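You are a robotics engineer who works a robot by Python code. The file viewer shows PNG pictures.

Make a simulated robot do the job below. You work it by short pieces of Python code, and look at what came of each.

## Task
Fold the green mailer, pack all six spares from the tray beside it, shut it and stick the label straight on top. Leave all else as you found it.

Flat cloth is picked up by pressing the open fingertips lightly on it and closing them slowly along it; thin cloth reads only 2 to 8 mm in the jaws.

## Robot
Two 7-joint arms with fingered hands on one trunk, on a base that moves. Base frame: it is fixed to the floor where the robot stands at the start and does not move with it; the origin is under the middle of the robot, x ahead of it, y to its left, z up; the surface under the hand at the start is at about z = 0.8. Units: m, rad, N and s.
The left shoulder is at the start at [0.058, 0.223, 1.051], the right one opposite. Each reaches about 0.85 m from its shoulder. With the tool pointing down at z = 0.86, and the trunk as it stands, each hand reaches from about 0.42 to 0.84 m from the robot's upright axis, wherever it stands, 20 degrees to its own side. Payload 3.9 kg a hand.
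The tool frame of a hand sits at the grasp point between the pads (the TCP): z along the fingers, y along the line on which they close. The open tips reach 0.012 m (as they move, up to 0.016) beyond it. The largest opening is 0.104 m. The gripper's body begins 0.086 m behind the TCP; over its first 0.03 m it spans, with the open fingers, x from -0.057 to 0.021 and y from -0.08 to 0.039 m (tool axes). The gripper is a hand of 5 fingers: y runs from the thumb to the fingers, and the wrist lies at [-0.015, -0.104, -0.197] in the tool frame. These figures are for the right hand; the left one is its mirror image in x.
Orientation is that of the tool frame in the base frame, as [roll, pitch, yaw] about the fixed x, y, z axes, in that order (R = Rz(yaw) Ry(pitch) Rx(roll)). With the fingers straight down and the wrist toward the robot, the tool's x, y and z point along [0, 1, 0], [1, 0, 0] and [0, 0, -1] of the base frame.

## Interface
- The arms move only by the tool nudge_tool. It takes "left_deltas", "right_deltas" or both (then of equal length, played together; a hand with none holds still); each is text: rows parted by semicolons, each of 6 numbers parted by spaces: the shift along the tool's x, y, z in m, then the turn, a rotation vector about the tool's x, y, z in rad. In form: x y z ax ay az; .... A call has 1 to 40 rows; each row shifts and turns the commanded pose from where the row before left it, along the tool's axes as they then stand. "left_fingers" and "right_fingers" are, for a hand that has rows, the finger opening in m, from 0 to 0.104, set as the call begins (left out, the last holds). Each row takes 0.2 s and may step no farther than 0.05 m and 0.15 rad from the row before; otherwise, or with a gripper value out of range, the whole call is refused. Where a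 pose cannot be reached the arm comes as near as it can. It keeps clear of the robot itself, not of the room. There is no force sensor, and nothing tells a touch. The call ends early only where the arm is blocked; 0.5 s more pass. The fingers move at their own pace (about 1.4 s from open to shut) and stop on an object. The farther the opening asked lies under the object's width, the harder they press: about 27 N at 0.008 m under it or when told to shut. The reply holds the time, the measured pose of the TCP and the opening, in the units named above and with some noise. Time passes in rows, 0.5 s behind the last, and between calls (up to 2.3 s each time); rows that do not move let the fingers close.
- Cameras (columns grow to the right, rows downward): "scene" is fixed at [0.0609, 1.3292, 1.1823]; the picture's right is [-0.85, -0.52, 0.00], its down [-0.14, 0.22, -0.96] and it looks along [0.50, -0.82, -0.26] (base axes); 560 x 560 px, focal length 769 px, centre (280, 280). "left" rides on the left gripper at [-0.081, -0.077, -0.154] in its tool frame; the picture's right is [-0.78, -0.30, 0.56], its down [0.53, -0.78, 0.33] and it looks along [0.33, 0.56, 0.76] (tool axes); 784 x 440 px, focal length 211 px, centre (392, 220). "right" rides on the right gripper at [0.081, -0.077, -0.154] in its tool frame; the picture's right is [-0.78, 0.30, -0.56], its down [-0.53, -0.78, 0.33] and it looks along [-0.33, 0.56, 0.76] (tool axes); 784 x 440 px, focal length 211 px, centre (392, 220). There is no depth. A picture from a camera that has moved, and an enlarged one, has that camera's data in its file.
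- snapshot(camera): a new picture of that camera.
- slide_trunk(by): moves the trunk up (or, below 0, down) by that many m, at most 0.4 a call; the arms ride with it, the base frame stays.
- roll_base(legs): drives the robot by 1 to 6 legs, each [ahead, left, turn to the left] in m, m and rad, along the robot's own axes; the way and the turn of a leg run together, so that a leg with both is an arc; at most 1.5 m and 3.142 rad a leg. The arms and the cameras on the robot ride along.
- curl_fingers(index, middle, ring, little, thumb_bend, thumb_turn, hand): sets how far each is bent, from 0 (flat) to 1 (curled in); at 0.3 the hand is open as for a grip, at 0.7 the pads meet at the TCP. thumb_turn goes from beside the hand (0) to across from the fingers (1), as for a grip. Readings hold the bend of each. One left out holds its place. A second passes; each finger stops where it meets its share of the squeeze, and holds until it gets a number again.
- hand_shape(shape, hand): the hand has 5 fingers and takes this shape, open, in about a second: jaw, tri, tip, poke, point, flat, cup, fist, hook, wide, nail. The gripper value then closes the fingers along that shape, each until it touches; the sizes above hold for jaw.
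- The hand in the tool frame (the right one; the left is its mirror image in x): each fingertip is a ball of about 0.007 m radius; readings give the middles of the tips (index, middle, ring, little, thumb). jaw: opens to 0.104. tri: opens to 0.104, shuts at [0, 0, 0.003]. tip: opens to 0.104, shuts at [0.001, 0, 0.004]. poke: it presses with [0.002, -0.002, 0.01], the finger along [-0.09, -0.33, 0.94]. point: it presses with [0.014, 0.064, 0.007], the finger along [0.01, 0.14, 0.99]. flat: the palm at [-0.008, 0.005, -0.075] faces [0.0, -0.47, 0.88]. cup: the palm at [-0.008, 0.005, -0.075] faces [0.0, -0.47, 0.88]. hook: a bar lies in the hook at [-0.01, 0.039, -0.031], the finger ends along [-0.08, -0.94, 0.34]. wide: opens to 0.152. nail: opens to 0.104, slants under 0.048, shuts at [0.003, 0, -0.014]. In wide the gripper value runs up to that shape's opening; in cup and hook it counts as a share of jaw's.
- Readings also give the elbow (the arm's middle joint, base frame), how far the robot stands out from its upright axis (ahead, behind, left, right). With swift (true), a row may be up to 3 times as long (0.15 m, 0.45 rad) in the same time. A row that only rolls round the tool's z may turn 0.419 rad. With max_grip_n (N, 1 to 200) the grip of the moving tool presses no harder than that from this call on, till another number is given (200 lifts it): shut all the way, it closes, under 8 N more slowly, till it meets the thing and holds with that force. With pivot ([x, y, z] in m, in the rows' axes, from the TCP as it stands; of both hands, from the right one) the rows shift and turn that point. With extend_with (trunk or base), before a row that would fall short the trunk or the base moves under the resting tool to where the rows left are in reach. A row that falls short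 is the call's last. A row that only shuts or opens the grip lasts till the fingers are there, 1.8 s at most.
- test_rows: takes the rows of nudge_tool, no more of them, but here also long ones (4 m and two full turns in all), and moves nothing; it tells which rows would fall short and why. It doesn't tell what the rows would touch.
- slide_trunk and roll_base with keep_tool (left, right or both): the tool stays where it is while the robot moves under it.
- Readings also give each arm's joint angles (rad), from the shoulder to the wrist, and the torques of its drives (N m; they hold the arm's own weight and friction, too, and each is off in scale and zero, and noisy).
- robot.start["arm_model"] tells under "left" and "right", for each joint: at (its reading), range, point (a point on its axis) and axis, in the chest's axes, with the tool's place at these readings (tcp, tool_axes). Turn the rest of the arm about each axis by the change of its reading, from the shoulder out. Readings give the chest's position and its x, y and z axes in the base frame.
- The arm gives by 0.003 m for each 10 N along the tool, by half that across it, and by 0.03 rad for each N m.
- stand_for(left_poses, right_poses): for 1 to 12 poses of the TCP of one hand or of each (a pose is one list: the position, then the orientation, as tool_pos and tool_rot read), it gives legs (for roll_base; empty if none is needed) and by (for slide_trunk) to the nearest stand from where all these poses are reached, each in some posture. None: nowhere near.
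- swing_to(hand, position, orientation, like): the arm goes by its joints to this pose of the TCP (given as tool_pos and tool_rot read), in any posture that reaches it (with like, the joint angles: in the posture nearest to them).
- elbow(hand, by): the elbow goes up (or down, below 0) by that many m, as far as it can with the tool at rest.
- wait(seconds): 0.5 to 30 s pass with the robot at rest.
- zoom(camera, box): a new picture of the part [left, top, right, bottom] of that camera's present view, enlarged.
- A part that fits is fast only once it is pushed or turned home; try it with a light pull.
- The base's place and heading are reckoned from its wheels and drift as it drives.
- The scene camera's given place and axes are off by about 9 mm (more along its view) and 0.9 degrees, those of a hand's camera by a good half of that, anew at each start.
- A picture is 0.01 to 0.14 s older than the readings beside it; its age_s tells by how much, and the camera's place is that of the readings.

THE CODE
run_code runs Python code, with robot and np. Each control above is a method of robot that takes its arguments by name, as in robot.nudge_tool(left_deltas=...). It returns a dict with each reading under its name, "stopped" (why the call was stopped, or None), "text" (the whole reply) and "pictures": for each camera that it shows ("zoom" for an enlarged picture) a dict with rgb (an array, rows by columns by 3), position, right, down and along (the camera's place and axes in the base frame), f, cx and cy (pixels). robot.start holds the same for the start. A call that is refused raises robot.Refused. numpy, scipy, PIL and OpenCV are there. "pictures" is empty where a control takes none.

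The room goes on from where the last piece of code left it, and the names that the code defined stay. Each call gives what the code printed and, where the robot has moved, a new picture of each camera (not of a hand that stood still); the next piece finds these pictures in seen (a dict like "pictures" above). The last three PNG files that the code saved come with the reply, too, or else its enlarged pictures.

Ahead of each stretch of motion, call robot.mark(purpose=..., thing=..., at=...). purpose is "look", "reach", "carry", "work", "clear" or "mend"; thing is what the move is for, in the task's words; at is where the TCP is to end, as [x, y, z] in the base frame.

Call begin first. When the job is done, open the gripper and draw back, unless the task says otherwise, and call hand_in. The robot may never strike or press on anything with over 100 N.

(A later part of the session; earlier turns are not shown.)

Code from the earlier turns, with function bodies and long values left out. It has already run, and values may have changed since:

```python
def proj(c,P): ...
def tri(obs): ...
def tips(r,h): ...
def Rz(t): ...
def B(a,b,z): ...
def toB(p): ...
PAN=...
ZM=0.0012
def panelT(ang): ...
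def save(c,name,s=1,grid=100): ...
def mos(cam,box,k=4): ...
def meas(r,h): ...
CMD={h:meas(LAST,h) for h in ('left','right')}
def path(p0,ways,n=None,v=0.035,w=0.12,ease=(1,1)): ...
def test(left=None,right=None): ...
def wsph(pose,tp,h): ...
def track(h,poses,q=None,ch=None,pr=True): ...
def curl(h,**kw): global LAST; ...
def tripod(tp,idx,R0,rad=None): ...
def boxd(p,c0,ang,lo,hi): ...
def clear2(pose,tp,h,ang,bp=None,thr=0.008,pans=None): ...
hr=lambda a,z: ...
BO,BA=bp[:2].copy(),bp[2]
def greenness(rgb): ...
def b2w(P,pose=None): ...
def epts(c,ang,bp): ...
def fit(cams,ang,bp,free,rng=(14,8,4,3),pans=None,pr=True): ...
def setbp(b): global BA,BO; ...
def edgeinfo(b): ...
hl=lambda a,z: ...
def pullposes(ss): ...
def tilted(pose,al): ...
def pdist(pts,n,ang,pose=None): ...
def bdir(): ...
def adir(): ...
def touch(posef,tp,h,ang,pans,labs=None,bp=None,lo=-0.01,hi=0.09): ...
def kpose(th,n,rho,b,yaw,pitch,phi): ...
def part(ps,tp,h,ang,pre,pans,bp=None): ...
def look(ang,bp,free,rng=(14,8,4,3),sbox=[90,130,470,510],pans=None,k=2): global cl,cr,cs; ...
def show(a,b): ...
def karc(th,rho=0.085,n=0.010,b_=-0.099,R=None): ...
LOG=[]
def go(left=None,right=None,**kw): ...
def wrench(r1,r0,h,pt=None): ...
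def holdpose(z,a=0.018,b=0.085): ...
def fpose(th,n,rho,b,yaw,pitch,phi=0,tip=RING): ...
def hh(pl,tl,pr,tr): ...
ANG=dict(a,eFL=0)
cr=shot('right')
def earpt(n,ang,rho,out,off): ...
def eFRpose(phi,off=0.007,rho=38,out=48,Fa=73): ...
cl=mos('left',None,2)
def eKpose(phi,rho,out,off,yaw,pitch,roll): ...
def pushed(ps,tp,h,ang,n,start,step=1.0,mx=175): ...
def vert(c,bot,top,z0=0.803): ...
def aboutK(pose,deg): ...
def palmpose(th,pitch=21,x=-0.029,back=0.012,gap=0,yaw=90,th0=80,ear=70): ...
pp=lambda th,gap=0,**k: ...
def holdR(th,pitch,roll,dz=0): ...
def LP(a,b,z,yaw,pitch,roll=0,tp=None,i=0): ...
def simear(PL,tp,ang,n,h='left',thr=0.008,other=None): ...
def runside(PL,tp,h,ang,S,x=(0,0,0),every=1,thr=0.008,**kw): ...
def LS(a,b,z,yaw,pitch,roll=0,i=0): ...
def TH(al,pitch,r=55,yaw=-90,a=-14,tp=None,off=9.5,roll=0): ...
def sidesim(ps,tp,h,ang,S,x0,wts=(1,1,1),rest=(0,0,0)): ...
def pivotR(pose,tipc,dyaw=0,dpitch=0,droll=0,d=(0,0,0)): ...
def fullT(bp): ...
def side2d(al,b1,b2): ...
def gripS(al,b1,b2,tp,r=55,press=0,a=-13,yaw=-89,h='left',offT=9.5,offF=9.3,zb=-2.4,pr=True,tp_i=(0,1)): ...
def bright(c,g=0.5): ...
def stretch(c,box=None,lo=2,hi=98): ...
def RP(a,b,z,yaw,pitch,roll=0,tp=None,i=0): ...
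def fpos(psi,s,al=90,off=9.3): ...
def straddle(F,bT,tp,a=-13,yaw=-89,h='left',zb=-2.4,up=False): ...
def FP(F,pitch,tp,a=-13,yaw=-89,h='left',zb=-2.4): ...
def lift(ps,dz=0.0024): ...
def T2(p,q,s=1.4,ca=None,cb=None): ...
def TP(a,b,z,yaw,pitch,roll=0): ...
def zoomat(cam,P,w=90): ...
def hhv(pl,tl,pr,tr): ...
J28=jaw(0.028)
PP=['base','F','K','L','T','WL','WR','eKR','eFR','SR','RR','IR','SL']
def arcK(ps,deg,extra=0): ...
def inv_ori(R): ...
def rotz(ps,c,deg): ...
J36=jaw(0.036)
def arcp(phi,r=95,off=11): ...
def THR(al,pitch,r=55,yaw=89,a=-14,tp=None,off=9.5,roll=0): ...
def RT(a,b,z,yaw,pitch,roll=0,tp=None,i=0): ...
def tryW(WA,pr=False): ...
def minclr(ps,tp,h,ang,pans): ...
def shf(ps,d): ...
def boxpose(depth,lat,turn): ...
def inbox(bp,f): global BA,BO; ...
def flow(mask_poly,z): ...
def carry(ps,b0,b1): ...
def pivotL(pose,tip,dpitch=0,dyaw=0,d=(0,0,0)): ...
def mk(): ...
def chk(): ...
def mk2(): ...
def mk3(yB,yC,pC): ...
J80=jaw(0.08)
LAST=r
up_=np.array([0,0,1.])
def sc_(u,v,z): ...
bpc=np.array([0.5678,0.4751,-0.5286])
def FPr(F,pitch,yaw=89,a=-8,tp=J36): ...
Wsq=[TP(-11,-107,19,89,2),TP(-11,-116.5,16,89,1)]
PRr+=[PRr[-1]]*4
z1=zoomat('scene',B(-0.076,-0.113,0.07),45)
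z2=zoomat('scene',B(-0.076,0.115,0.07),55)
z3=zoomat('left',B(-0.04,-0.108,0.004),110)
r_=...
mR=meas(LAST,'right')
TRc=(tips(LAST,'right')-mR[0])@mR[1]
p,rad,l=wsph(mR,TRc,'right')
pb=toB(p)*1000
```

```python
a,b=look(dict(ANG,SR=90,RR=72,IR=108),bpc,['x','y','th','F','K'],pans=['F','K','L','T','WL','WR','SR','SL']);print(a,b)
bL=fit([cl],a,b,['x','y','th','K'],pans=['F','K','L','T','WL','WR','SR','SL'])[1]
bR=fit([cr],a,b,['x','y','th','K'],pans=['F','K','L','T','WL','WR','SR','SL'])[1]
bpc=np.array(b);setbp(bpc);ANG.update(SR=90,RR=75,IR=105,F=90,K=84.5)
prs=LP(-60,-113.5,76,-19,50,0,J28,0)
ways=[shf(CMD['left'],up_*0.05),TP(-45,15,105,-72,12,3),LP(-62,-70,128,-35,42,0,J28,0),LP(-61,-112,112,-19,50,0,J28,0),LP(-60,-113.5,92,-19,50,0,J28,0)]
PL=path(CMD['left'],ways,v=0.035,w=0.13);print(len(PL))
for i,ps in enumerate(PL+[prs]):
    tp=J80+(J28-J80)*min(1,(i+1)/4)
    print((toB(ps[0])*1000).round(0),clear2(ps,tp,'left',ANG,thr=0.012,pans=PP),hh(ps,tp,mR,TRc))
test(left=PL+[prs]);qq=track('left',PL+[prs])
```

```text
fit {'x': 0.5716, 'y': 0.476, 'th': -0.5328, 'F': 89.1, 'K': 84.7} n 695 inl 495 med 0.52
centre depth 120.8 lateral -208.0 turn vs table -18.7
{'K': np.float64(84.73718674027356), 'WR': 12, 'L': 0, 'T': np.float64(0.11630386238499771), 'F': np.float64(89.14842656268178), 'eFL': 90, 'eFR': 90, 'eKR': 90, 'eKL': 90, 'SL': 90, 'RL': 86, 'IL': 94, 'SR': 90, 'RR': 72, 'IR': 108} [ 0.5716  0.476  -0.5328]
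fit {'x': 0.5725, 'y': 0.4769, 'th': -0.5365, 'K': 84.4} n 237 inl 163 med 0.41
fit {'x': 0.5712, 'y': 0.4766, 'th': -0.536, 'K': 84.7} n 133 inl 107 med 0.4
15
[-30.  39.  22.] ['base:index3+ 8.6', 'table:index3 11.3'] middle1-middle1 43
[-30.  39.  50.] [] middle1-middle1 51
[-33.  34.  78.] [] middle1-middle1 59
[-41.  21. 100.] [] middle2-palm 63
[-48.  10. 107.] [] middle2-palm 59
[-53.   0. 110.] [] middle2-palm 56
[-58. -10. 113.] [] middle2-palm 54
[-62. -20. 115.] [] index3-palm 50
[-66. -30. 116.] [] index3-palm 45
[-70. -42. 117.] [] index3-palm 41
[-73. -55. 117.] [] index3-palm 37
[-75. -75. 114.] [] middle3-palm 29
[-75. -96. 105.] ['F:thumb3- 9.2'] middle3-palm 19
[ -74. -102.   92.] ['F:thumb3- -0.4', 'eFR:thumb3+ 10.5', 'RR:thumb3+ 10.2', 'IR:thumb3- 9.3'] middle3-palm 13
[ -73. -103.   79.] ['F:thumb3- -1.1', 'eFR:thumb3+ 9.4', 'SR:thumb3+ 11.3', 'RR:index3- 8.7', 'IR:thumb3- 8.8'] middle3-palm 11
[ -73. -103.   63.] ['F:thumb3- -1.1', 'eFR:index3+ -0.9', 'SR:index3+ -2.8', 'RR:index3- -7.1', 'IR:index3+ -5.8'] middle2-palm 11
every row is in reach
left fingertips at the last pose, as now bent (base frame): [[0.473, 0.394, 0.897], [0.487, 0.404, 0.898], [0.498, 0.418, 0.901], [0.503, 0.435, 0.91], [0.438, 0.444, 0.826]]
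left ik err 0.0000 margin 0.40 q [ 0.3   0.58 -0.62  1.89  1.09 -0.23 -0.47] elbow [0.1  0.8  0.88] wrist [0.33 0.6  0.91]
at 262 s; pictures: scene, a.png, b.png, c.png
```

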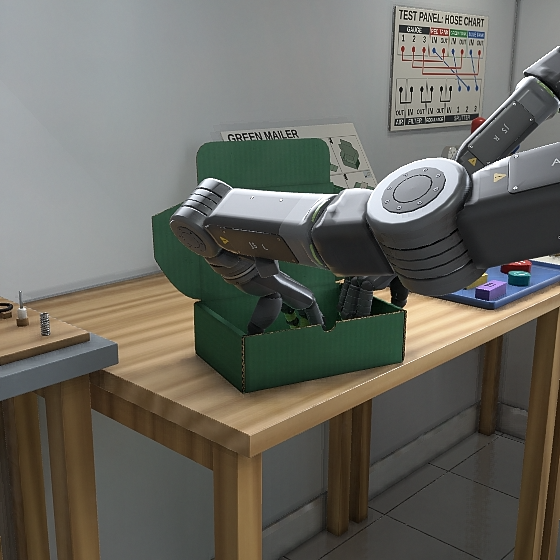

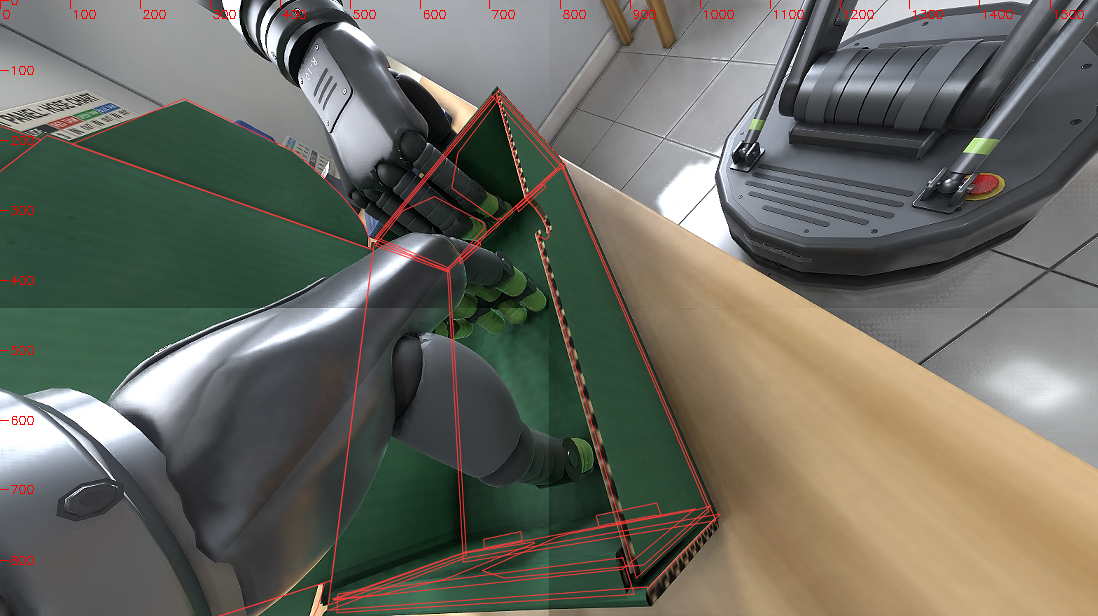

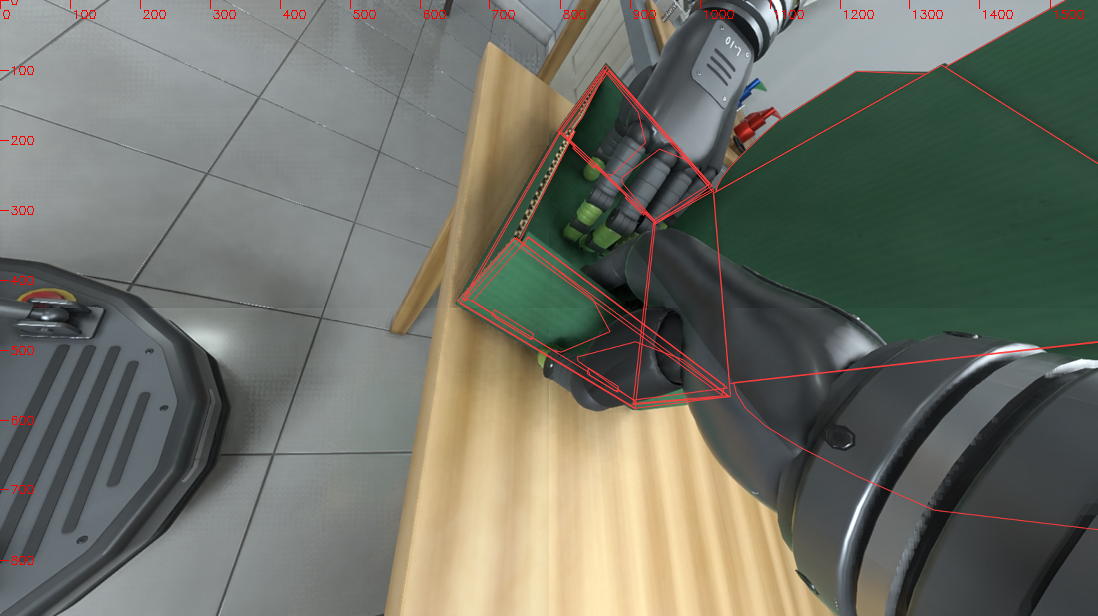

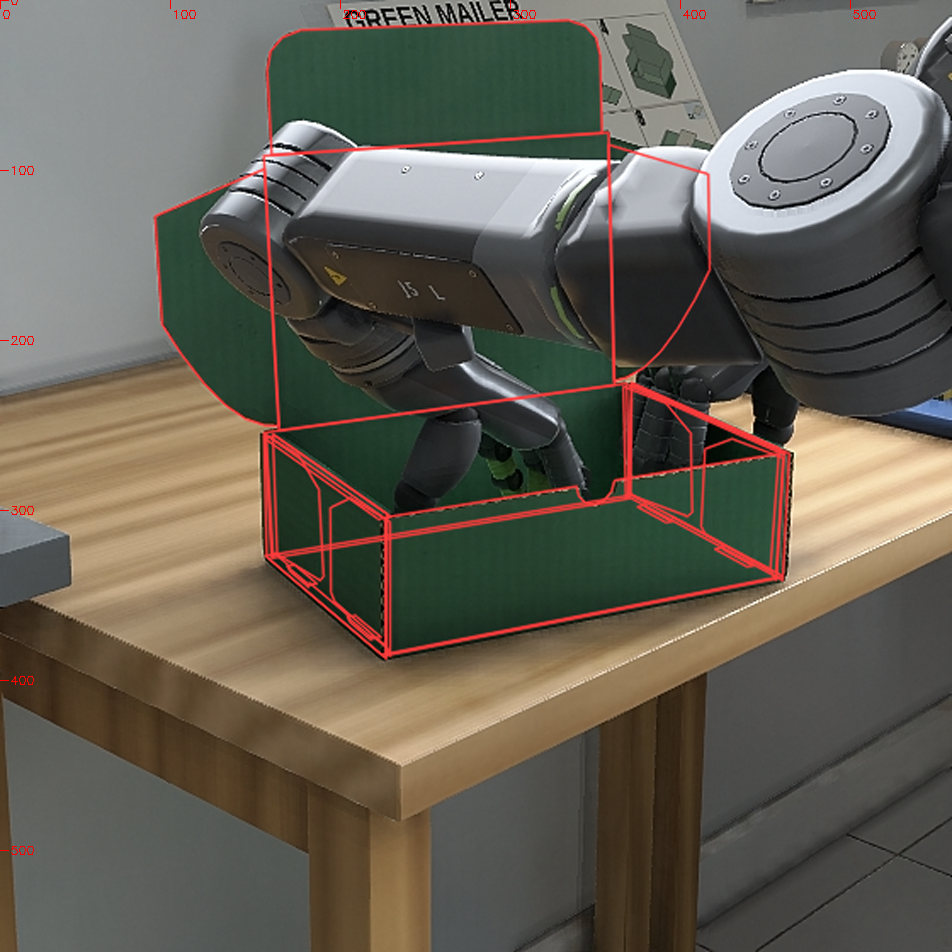

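```python
ways=[shf(CMD['left'],up_*0.05),TP(-45,15,105,-72,12,3),LP(-63,-70,130,-35,42,0,J36,0),LP(-63,-110,114,-19,50,0,J36,0),LP(-62,-112,91,-19,50,0,J36,0)]
PL=path(CMD['left'],ways,v=0.035,w=0.13)
for i,ps in enumerate(PL[-5:]): print((toB(ps[0])*1000).round(0),clear2(ps,J36,'left',ANG,thr=0.008,pans=PP),hh(ps,J36,mR,TRc))
test(left=PL)
robot.mark(purpose="reach",thing="top of the right side wall",at=PL[-1][0].tolist())
go(left=PL,left_fingers=0.036)
z1=zoomat('right',B(-0.06,-0.113,0.078),110);save(bright(z1,0.7),'a.png',1)
z2=zoomat('left',B(-0.05,-0.113,0.07),110);save(bright(z2,0.6),'b.png',1)
z3=zoomat('scene',B(-0.04,-0.115,0.07),110);save(bright(z3,0.6),'c.png',1)
```

```text
[-77. -54. 116.] [] index3-palm 38
[-79. -75. 113.] [] middle3-palm 30
[-79. -94. 103.] [] middle3-palm 21
[ -78. -100.   88.] ['F:thumb3- 6.1'] middle3-palm 15
[ -78. -100.   74.] ['F:thumb3- 5.7', 'RR:index3- 7.7'] middle3-palm 14
every row is in reach
left fingertips at the last pose, as now bent (base frame): [[0.471, 0.398, 0.909], [0.484, 0.408, 0.91], [0.495, 0.422, 0.913], [0.5, 0.439, 0.923], [0.436, 0.448, 0.838]]
t 265.6 stopped None
left B [ -74.8 -102.3   78.3] err mm [ 2.8 -2.   3.8] rot [ 0.007 -0.    -0.001] w 0.0358 q [ 0.3   0.57 -0.59  1.95  0.96 -0.29 -0.34] el [0.1  0.8  0.88]
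   bend [0.56, 0.56, 0.56, 0.56, 0.57, 1.0] tipsB [[-58.7, -113.9, 94.5], [-52.8, -98.1, 95.2], [-50.4, -82.7, 97.6], [-52.1, -64.4, 107.4], [-87.2, -96.4, 57.1]]
right B [ -13.8 -118.5   17.2] err mm [-0.5  0.8  1.2] rot [-0.006  0.003  0.001] w 0.0126 q [ 1.86  0.22 -2.43  1.43 -0.63  0.2   2.54] el [0.29 0.12 1.21]
   bend [0.66, 0.66, 0.66, 0.67, 0.68, 1.0] tipsB [[-21.6, -105.1, 14.9], [-2.8, -104.7, 15.5], [13.5, -104.8, 18.8], [28.6, -105.1, 29.4], [-15.2, -122.8, 16.0]]
EXTRA ["left joints allow a turn about the tool's z of: [0.175, -0.698]"]
at 266 s; pictures: scene, left, a.png, b.png, c.png
```

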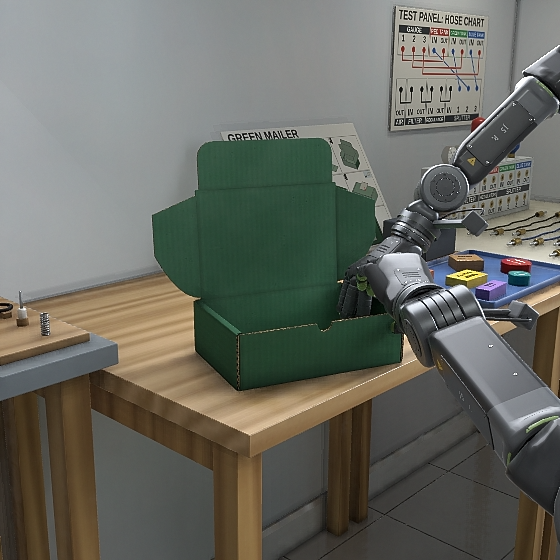

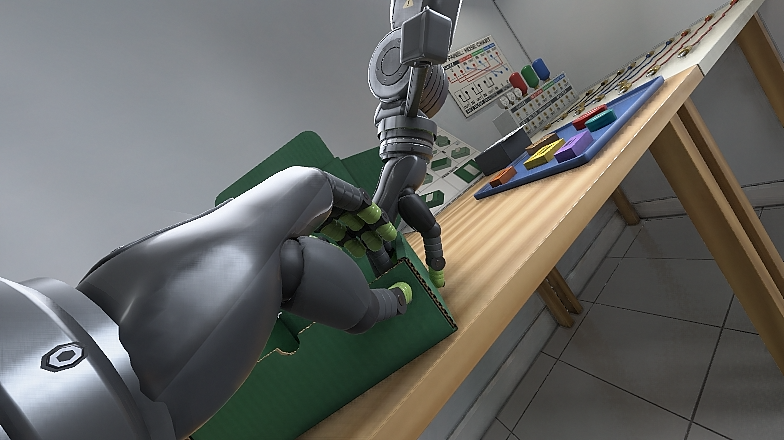

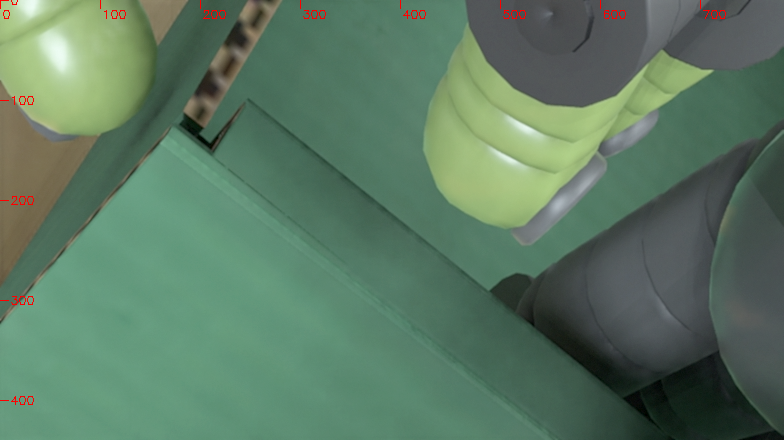

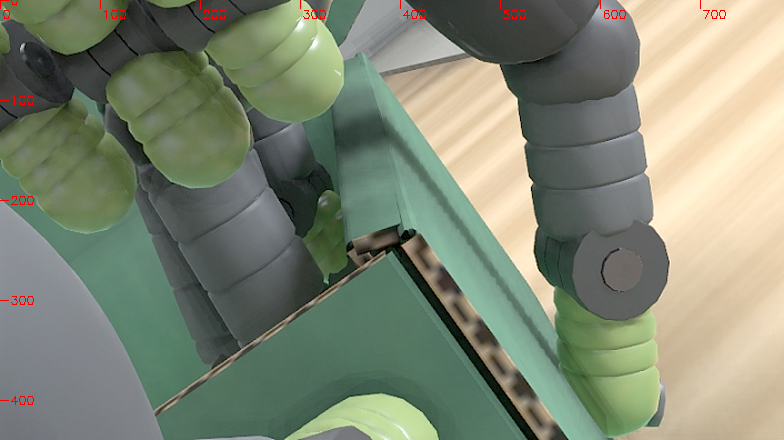

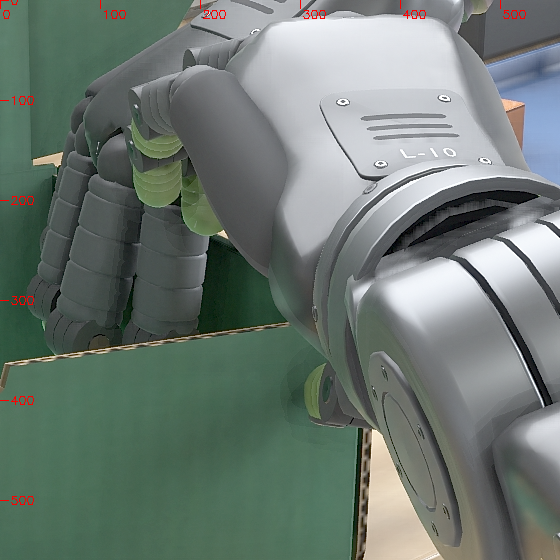

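```python
a,b=look(ANG,bpc,['x','y','th','F','K'],pans=['F','K','L','T','WL','WR','SR','SL']);print(a,b)
bL=fit([cl],a,b,['x','y','th'],pans=['F','SR'])[1]
bR=fit([cr],a,b,['x','y','th'],pans=['F','K','L','T','WL','WR','SR','SL'])[1]
for bb in (b,bL,bR):
    setbp(np.array(bb));print(toB(tips(LAST,'left'))[0]*1000)
pt=tri([(z1,497,160),(z2,280,62)]);print(pt)
setbp(np.array(b));print(toB(pt[0] if isinstance(pt,tuple) else pt)*1000)
e1=tri([(z1,247,100),(z2,350,240)]);print(toB(e1[0] if isinstance(e1,tuple) else e1)*1000,e1)
```

```text
fit {'x': 0.5762, 'y': 0.4733, 'th': -0.5708, 'F': 86.9, 'K': 85.6} n 627 inl 396 med 0.62
centre depth 125.9 lateral -209.7 turn vs table -20.8
{'K': np.float64(85.61300894836253), 'WR': 12, 'L': 0, 'T': np.float64(0.11630386238499771), 'F': np.float64(86.87596393447596), 'eFL': 90, 'eFR': 90, 'eKR': 90, 'eKL': 90, 'SL': 90, 'RL': 86, 'IL': 94, 'SR': 90, 'RR': 75, 'IR': 105} [ 0.5762  0.4733 -0.5708]
fit {'x': 0.5768, 'y': 0.4726, 'th': -0.5752} n 78 inl 61 med 0.14
fit {'x': 0.5748, 'y': 0.4759, 'th': -0.5866} n 132 inl 61 med 1.07
[ -59.6876 -116.2992   94.5216]
[ -59.9624 -116.3052   94.5216]
[ -55.2135 -118.6356   94.5216]
(array([0.4612, 0.407 , 0.8961]), [0.0027561422622102445, 0.0027561422622102744])
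[ -61.0553 -117.9171   96.1208]
[ -77.681  -112.7444   77.164 ] (array([0.45  , 0.4204, 0.8772]), [0.0008851837220714573, 0.0008851837220713836])
at 266 s; pictures: a.png, b.png, c.png
```

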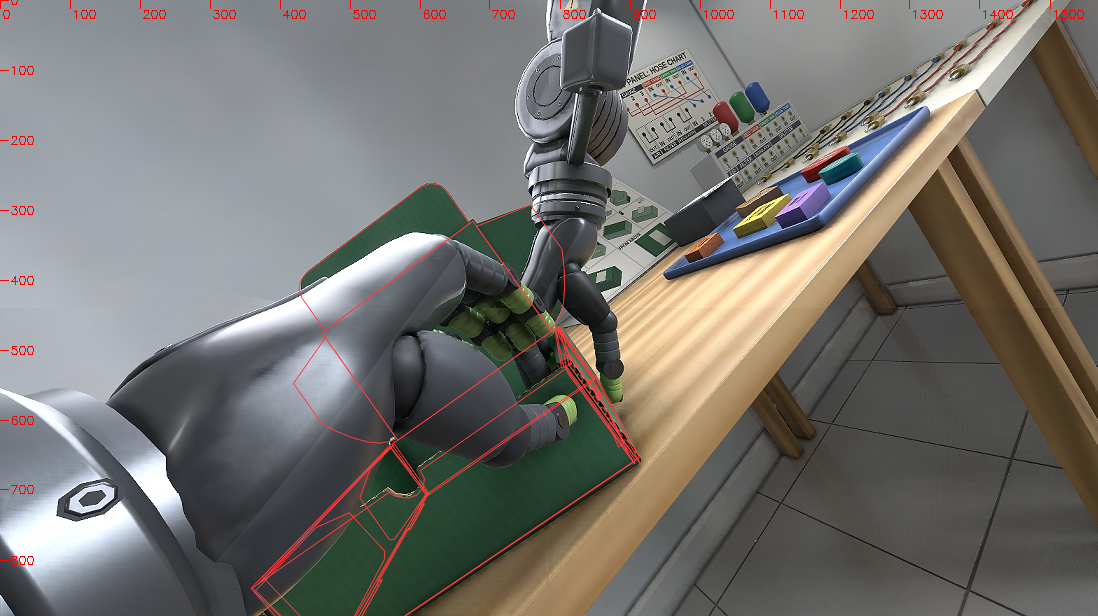

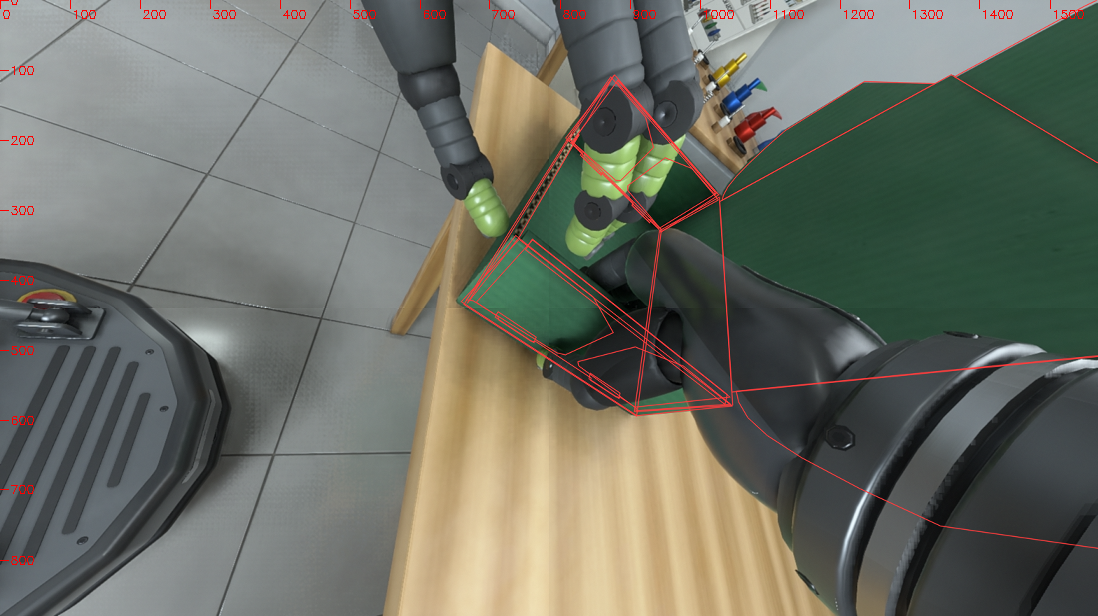

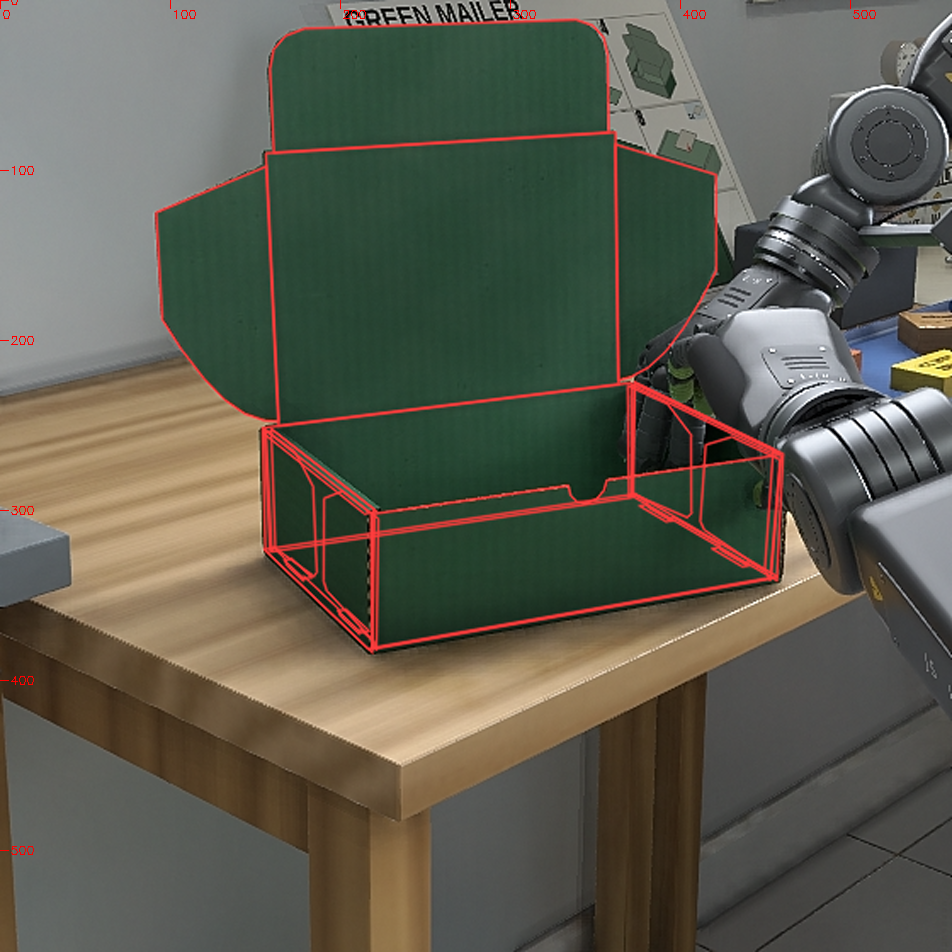

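```python
bpc=np.array(b);setbp(bpc);ANG.update(F=88,K=85)
c0_=CMD['left']
PL=[shf(c0_,bdir()*0.003-up_*0.005),shf(c0_,bdir()*0.0035-up_*0.011),shf(c0_,bdir()*0.0035-up_*0.016),shf(c0_,bdir()*0.0035-up_*0.020),shf(c0_,bdir()*0.0035-up_*0.020)]
robot.mark(purpose="work",thing="top of the right side wall (tabs into slots)",at=PL[-1][0].tolist())
go(left=PL)
z1=zoomat('right',B(-0.06,-0.113,0.078),110);save(bright(z1,0.7),'a.png',1)
z2=zoomat('left',B(-0.06,-0.113,0.07),80);save(bright(z2,0.6),'b.png',1)
z3=zoomat('scene',B(0.04,-0.112,0.01),110);save(bright(z3,0.5),'c.png',1.4)
print(LAST['left_joint torques'],LOG[-2]['left_joint torques'])
```

```text
t 267.1 stopped None
left B [ -78.6 -100.1   62.6] err mm [ 0.5 -0.2  8.1] rot [-0.01   0.001 -0.002] w 0.0353 q [ 0.32  0.62 -0.67  1.9   1.04 -0.18 -0.39] el [0.11 0.81 0.89]
   bend [0.54, 0.56, 0.56, 0.56, 0.57, 1.0] tipsB [[-59.9, -112.0, 81.5], [-57.1, -95.0, 79.9], [-55.3, -79.5, 82.2], [-57.9, -61.2, 91.8], [-90.9, -94.8, 41.1]]
right B [ -14.6 -119.1   17.2] err mm [-0.5  0.8  1.2] rot [-0.006  0.001  0.001] w 0.0131 q [ 1.86  0.22 -2.43  1.43 -0.64  0.21  2.54] el [0.29 0.12 1.21]
   bend [0.66, 0.67, 0.66, 0.67, 0.68, 1.0] tipsB [[-22.9, -106.0, 14.9], [-5.4, -105.8, 15.0], [12.1, -104.3, 18.8], [27.2, -104.1, 29.5], [-15.8, -123.5, 16.0]]
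EXTRA ["left joints allow a turn about the tool's z of: [0.0, -0.698]"]
[7.54, 4.71, 2.4, 3.32, -0.13, -0.11, -0.14] [9.2, 2.48, 3.81, 7.01, -0.03, 0.89, 0.01]
at 267 s; pictures: scene, left, a.png, b.png, c.png
```

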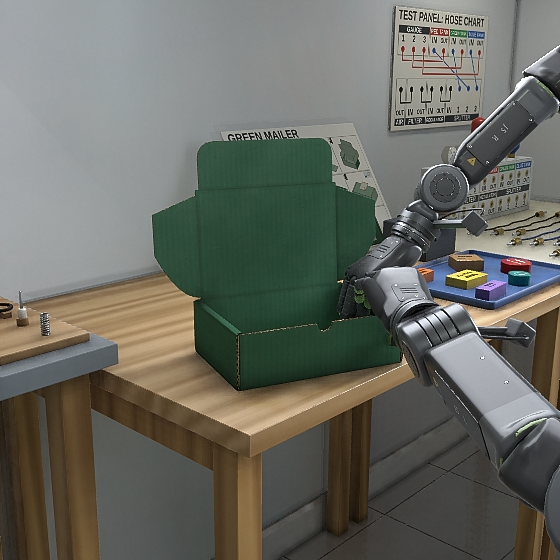

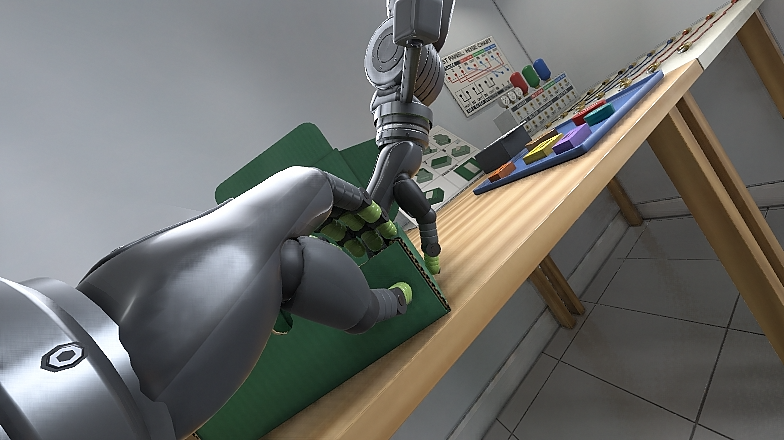

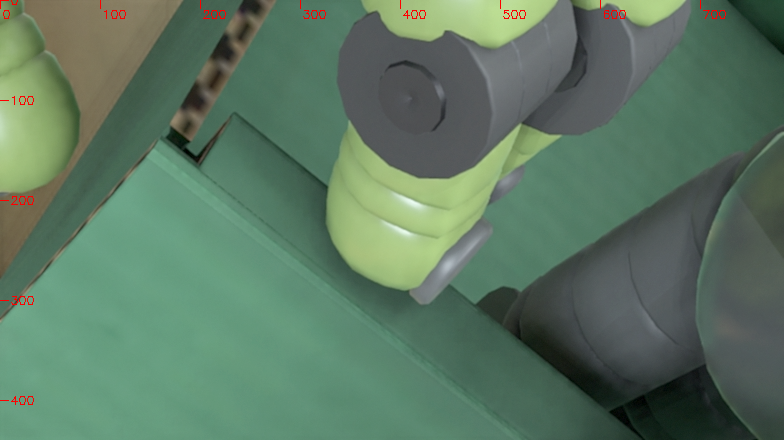

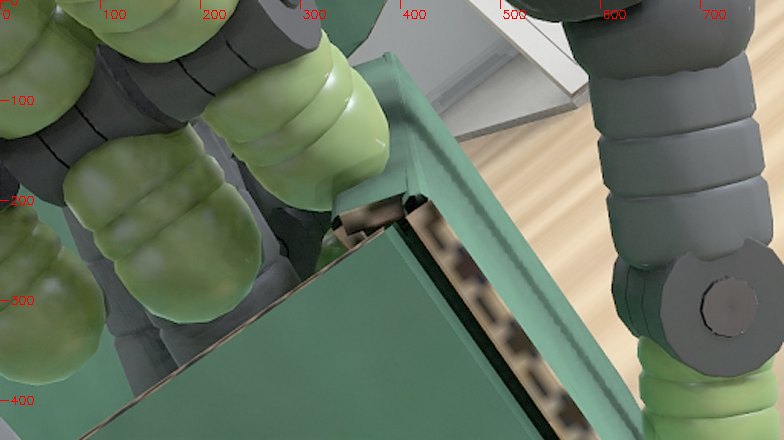

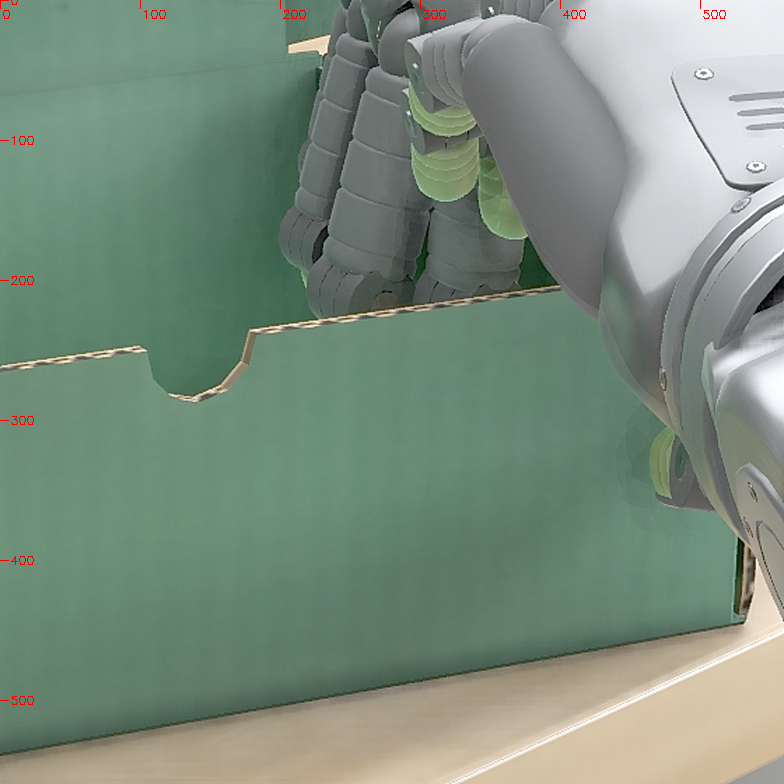

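```python
robot.mark(purpose="work",thing="top of the right side wall (tabs into slots)",at=(CMD['left'][0]-up_*0.004).tolist())
go(right=[CMD['right']]*2,right_fingers=0.0,max_grip_n=6)
c0_=CMD['left']
go(left=[shf(c0_,-up_*0.003),shf(c0_,-up_*0.005),shf(c0_,-up_*0.005)])
z1=zoomat('right',B(-0.06,-0.113,0.078),110);save(bright(z1,0.7),'a.png',1)
z2=zoomat('left',B(-0.06,-0.113,0.07),80);save(bright(z2,0.6),'b.png',1)
print(LAST['left_joint torques'],LOG[-2]['left_joint torques'])
```

```text
t 268.1 stopped None
left B [ -77.8 -101.4   61.7] err mm [ 1.3 -1.5  7.2] rot [-0.008 -0.    -0.001] w 0.0354 q [ 0.32  0.62 -0.67  1.9   1.04 -0.18 -0.39] el [0.11 0.81 0.89]
   bend [0.56, 0.56, 0.56, 0.56, 0.57, 1.0] tipsB [[-60.5, -112.3, 79.5], [-56.2, -96.3, 78.9], [-54.4, -80.8, 81.3], [-57.0, -62.5, 90.9], [-90.1, -96.0, 40.3]]
right B [ -15.1 -119.1   17.2] err mm [-0.9  0.8  1.2] rot [-0.006  0.001  0.001] w 0.0135 q [ 1.86  0.22 -2.43  1.43 -0.63  0.2   2.54] el [0.29 0.12 1.21]
   bend [0.65, 0.66, 0.65, 0.67, 0.66, 1.0] tipsB [[-20.5, -104.3, 13.5], [-4.2, -104.1, 15.8], [11.1, -104.2, 18.7], [26.9, -104.8, 29.4], [-15.7, -126.2, 14.8]]
EXTRA ["right joints allow a turn about the tool's z of: [0.0, -1.396]"]
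t 269.3 stopped None
left B [ -78.2 -100.6   60.2] err mm [ 1.  -0.8 10.7] rot [-0.019  0.    -0.004] w 0.0361 q [ 0.34  0.63 -0.69  1.89  1.06 -0.14 -0.39] el [0.11 0.82 0.89]
   bend [0.54, 0.56, 0.56, 0.56, 0.57, 1.0] tipsB [[-59.9, -112.1, 78.6], [-56.8, -95.4, 77.6], [-55.0, -80.0, 79.9], [-57.7, -61.6, 89.4], [-90.2, -95.4, 38.6]]
right B [ -15.2 -119.1   17.2] err mm [-1.1  0.8  1.2] rot [-0.006 -0.001  0.001] w 0.0136 q [ 1.86  0.22 -2.43  1.43 -0.64  0.2   2.54] el [0.29 0.12 1.21]
   bend [0.65, 0.65, 0.64, 0.67, 0.66, 1.0] tipsB [[-20.7, -104.3, 13.4], [-4.3, -104.4, 15.6], [11.2, -100.9, 17.6], [26.7, -104.7, 29.5], [-15.4, -126.1, 16.0]]
EXTRA ["left joints allow a turn about the tool's z of: [0.0, -0.698]"]
[5.01, 6.29, 1.1, -0.19, -0.35, -1.19, -0.24] [6.69, 4.35, 2.29, 2.48, -0.26, -0.44, -0.13]
at 269 s; pictures: scene, a.png, b.png
```

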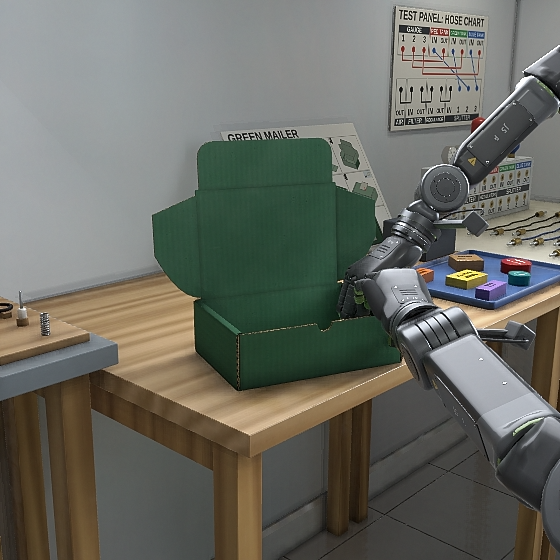

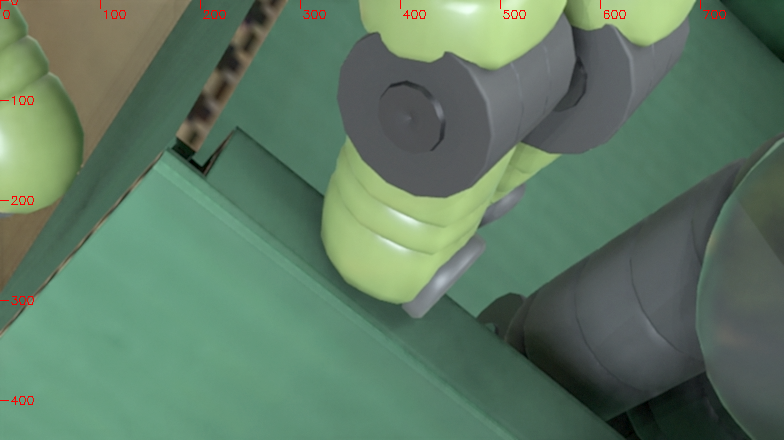

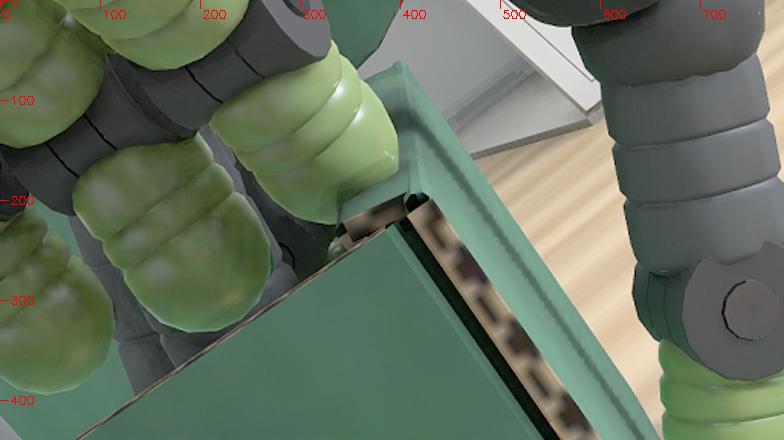

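```python
for rr_ in (90,80,70,60):
    t=np.radians(90-rr_)
    p_=np.array([B(-0.073,-0.1175,0.0742),B(-0.073,-0.1175+0.006*np.cos(t),0.0742+0.006*np.sin(t))])
    uv=proj(z2,p_);uv=np.array(uv)[:,:2];d=uv[1]-uv[0];print(rr_,d,d[1]/d[0])
uv=np.array(proj(z2,np.array([B(-0.078,-0.115,0.0715),B(-0.078,-0.09,0.0715)])))[:,:2];d=uv[1]-uv[0];print('front top',d[1]/d[0])
z3=zoomat('right',B(-0.04,0.110,0.005),90);save(bright(z3,0.45),'a.png',1.3)
z4=zoomat('scene',B(0.06,-0.112,0.06),70);save(bright(z4,0.5),'b.png',1.3)
```

```text
90 [-55.1157  38.3068] -0.6950246593934708
80 [-60.9884  28.2311] -0.4628933422547392
70 [-65.0135  17.2919] -0.2659743097921109
60 [-67.0672   5.8198] -0.08677516080419755
front top -0.693687714640774
at 269 s; pictures: a.png, b.png
```

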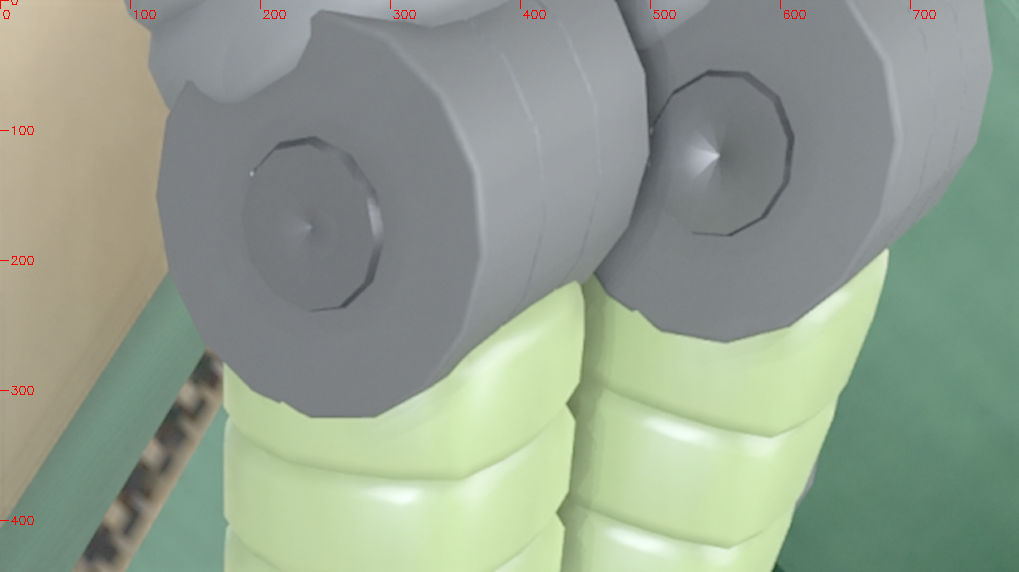

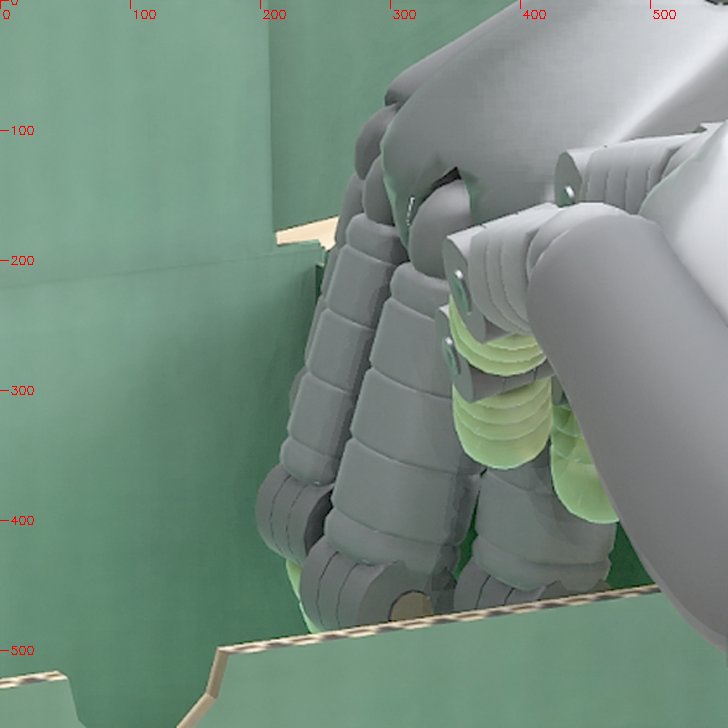

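```python
c0_=CMD['left']
robot.mark(purpose="work",thing="top of the right side wall (tabs into slots)",at=(c0_[0]-up_*0.006).tolist())
go(left=[shf(c0_,-up_*0.003),shf(c0_,-up_*0.006+adir()*0.001),shf(c0_,-up_*0.006+adir()*0.001)],max_grip_n=200)
z1=zoomat('right',B(-0.06,-0.113,0.078),110);save(bright(z1,0.7),'a.png',1)
z2=zoomat('left',B(-0.07,-0.113,0.07),50);save(bright(z2,0.6),'b.png',1.3)
print(LAST['left_joint torques'],LOG[-2]['left_joint torques'])
a,b=fit([mos('scene',[90,130,470,510],2),mos('right',None,2)],ANG,bpc,['x','y','th','F','K'],pans=['F','K','L','T','WL','WR','SR','SL'])
```

```text
t 270.5 stopped None
left B [ -77.6 -101.4   58.4] err mm [ 0.6 -1.5 14.9] rot [-0.033 -0.001 -0.003] w 0.036 q [ 0.35  0.65 -0.72  1.88  1.08 -0.1  -0.4 ] el [0.11 0.82 0.89]
   bend [0.54, 0.56, 0.56, 0.56, 0.57, 1.0] tipsB [[-59.5, -112.7, 78.6], [-56.4, -96.1, 76.1], [-54.7, -80.6, 78.3], [-57.5, -62.2, 87.7], [-89.4, -96.2, 36.6]]
right B [ -15.9 -120.4   17.2] err mm [-1.7 -0.6  1.2] rot [-0.005 -0.002  0.001] w 0.0128 q [ 1.86  0.22 -2.43  1.43 -0.64  0.2   2.54] el [0.29 0.12 1.21]
   bend [0.64, 0.65, 0.64, 0.67, 0.66, 1.0] tipsB [[-21.8, -105.7, 13.9], [-5.0, -104.6, 14.5], [10.6, -102.3, 17.6], [26.1, -106.1, 29.5], [-15.6, -127.4, 14.8]]
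EXTRA ["left joints allow a turn about the tool's z of: [0.0, -0.698]"]
[1.37, 7.4, -1.07, -4.65, -0.47, -2.79, -0.38] [5.01, 6.29, 1.1, -0.19, -0.35, -1.19, -0.24]
fit {'x': 0.5746, 'y': 0.4742, 'th': -0.573, 'F': 88.5, 'K': 84.6} n 424 inl 298 med 0.43
at 270 s; pictures: scene, a.png, b.png
```

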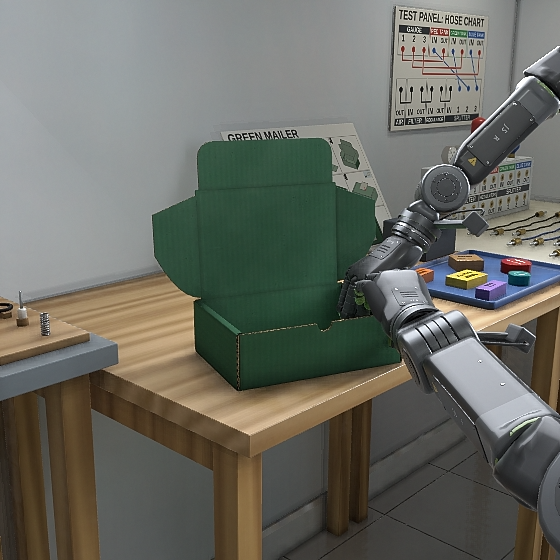

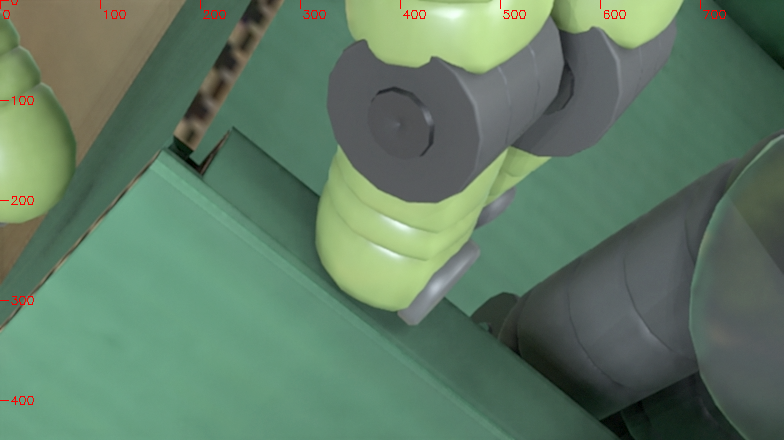

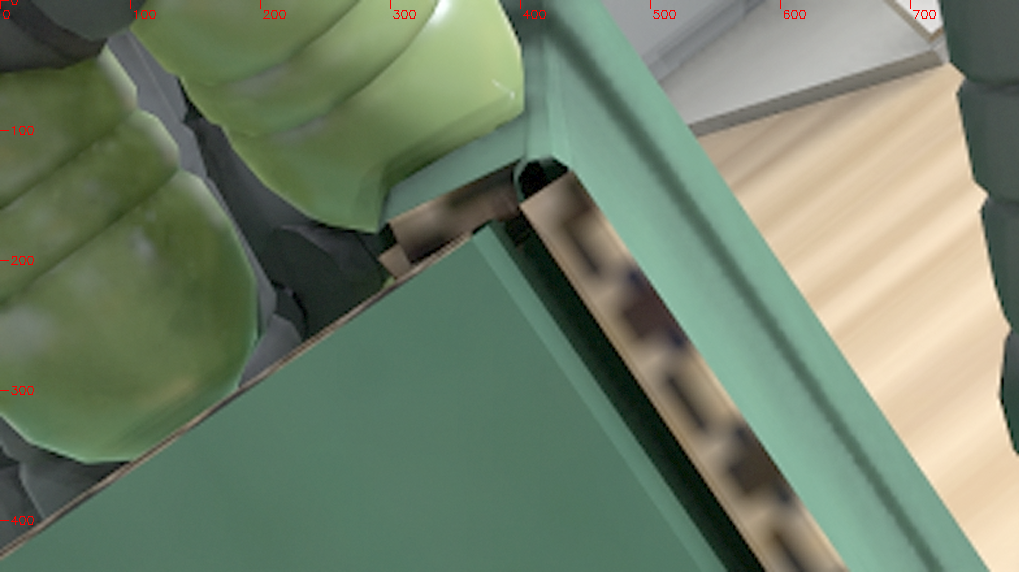

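```python
print(PAN['eKR']);print(PAN['IR']);print(PAN['RR'])
for K_ in (90,87,84.5):
    A0=dict(ANG,K=K_,eKR=90,SR=90,RR=90,IR=90)
    R_,t_=panelT(A0)['eKR'];pol=[v for v in PAN['eKR'] if isinstance(v,(np.ndarray,list))]
    print(K_,[((np.c_[np.array(v)[:,:2],np.full(len(v),ZM)]@R_.T+t_)*1000).round(1).tolist() for v in pol if np.ndim(v)==2])
```

```text
('K', ((0, -115.5), (-1, 0)), [(145.2, -115.5), (142.3, -162), (129, -187.5), (83, -187.5), (79.5, -183), (79.5, -119), (76.3, -115.5)])
('RR', ((0, -196), (-1, 0)), [(73.5, -196), (71, -265), (55, -265), (53, -268), (27, -268), (25, -265), (-25, -265), (-27, -268), (-53, -268), (-55, -265), (-71, -265), (-73.5, -196)])
('SR', ((0, -189.7), (-1, 0)), [(73.5, -189.7), (73.5, -196), (-73.5, -196), (-73.5, -189.7)])
90 [[[-115308.2, -115.5, 145124.9], [-161808.2, -115.5, 142224.9], [-187308.2, -115.5, 128924.9], [-187308.2, -115.5, 82924.9], [-182808.2, -115.5, 79424.9], [-118808.2, -115.5, 79424.9], [-115308.2, -115.5, 76224.9]]]
87 [[[-107554.9, -115.5, 150964.8], [-154142.9, -115.5, 150502.4], [-180304.1, -115.5, 138555.2], [-182711.5, -115.5, 92618.2], [-178400.8, -115.5, 88887.5], [-114488.6, -115.5, 85538.0], [-111160.8, -115.5, 82159.2]]]
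84.5 [[[-100867.5, -115.5, 155515.9], [-147431.4, -115.5, 157086.1], [-174088.7, -115.5, 146291.4], [-178497.6, -115.5, 100503.1], [-174353.8, -115.5, 96588.0], [-110648.5, -115.5, 90453.8], [-107471.3, -115.5, 86933.1]]]
at 270 s; pictures: none, as the robot has not moved
```

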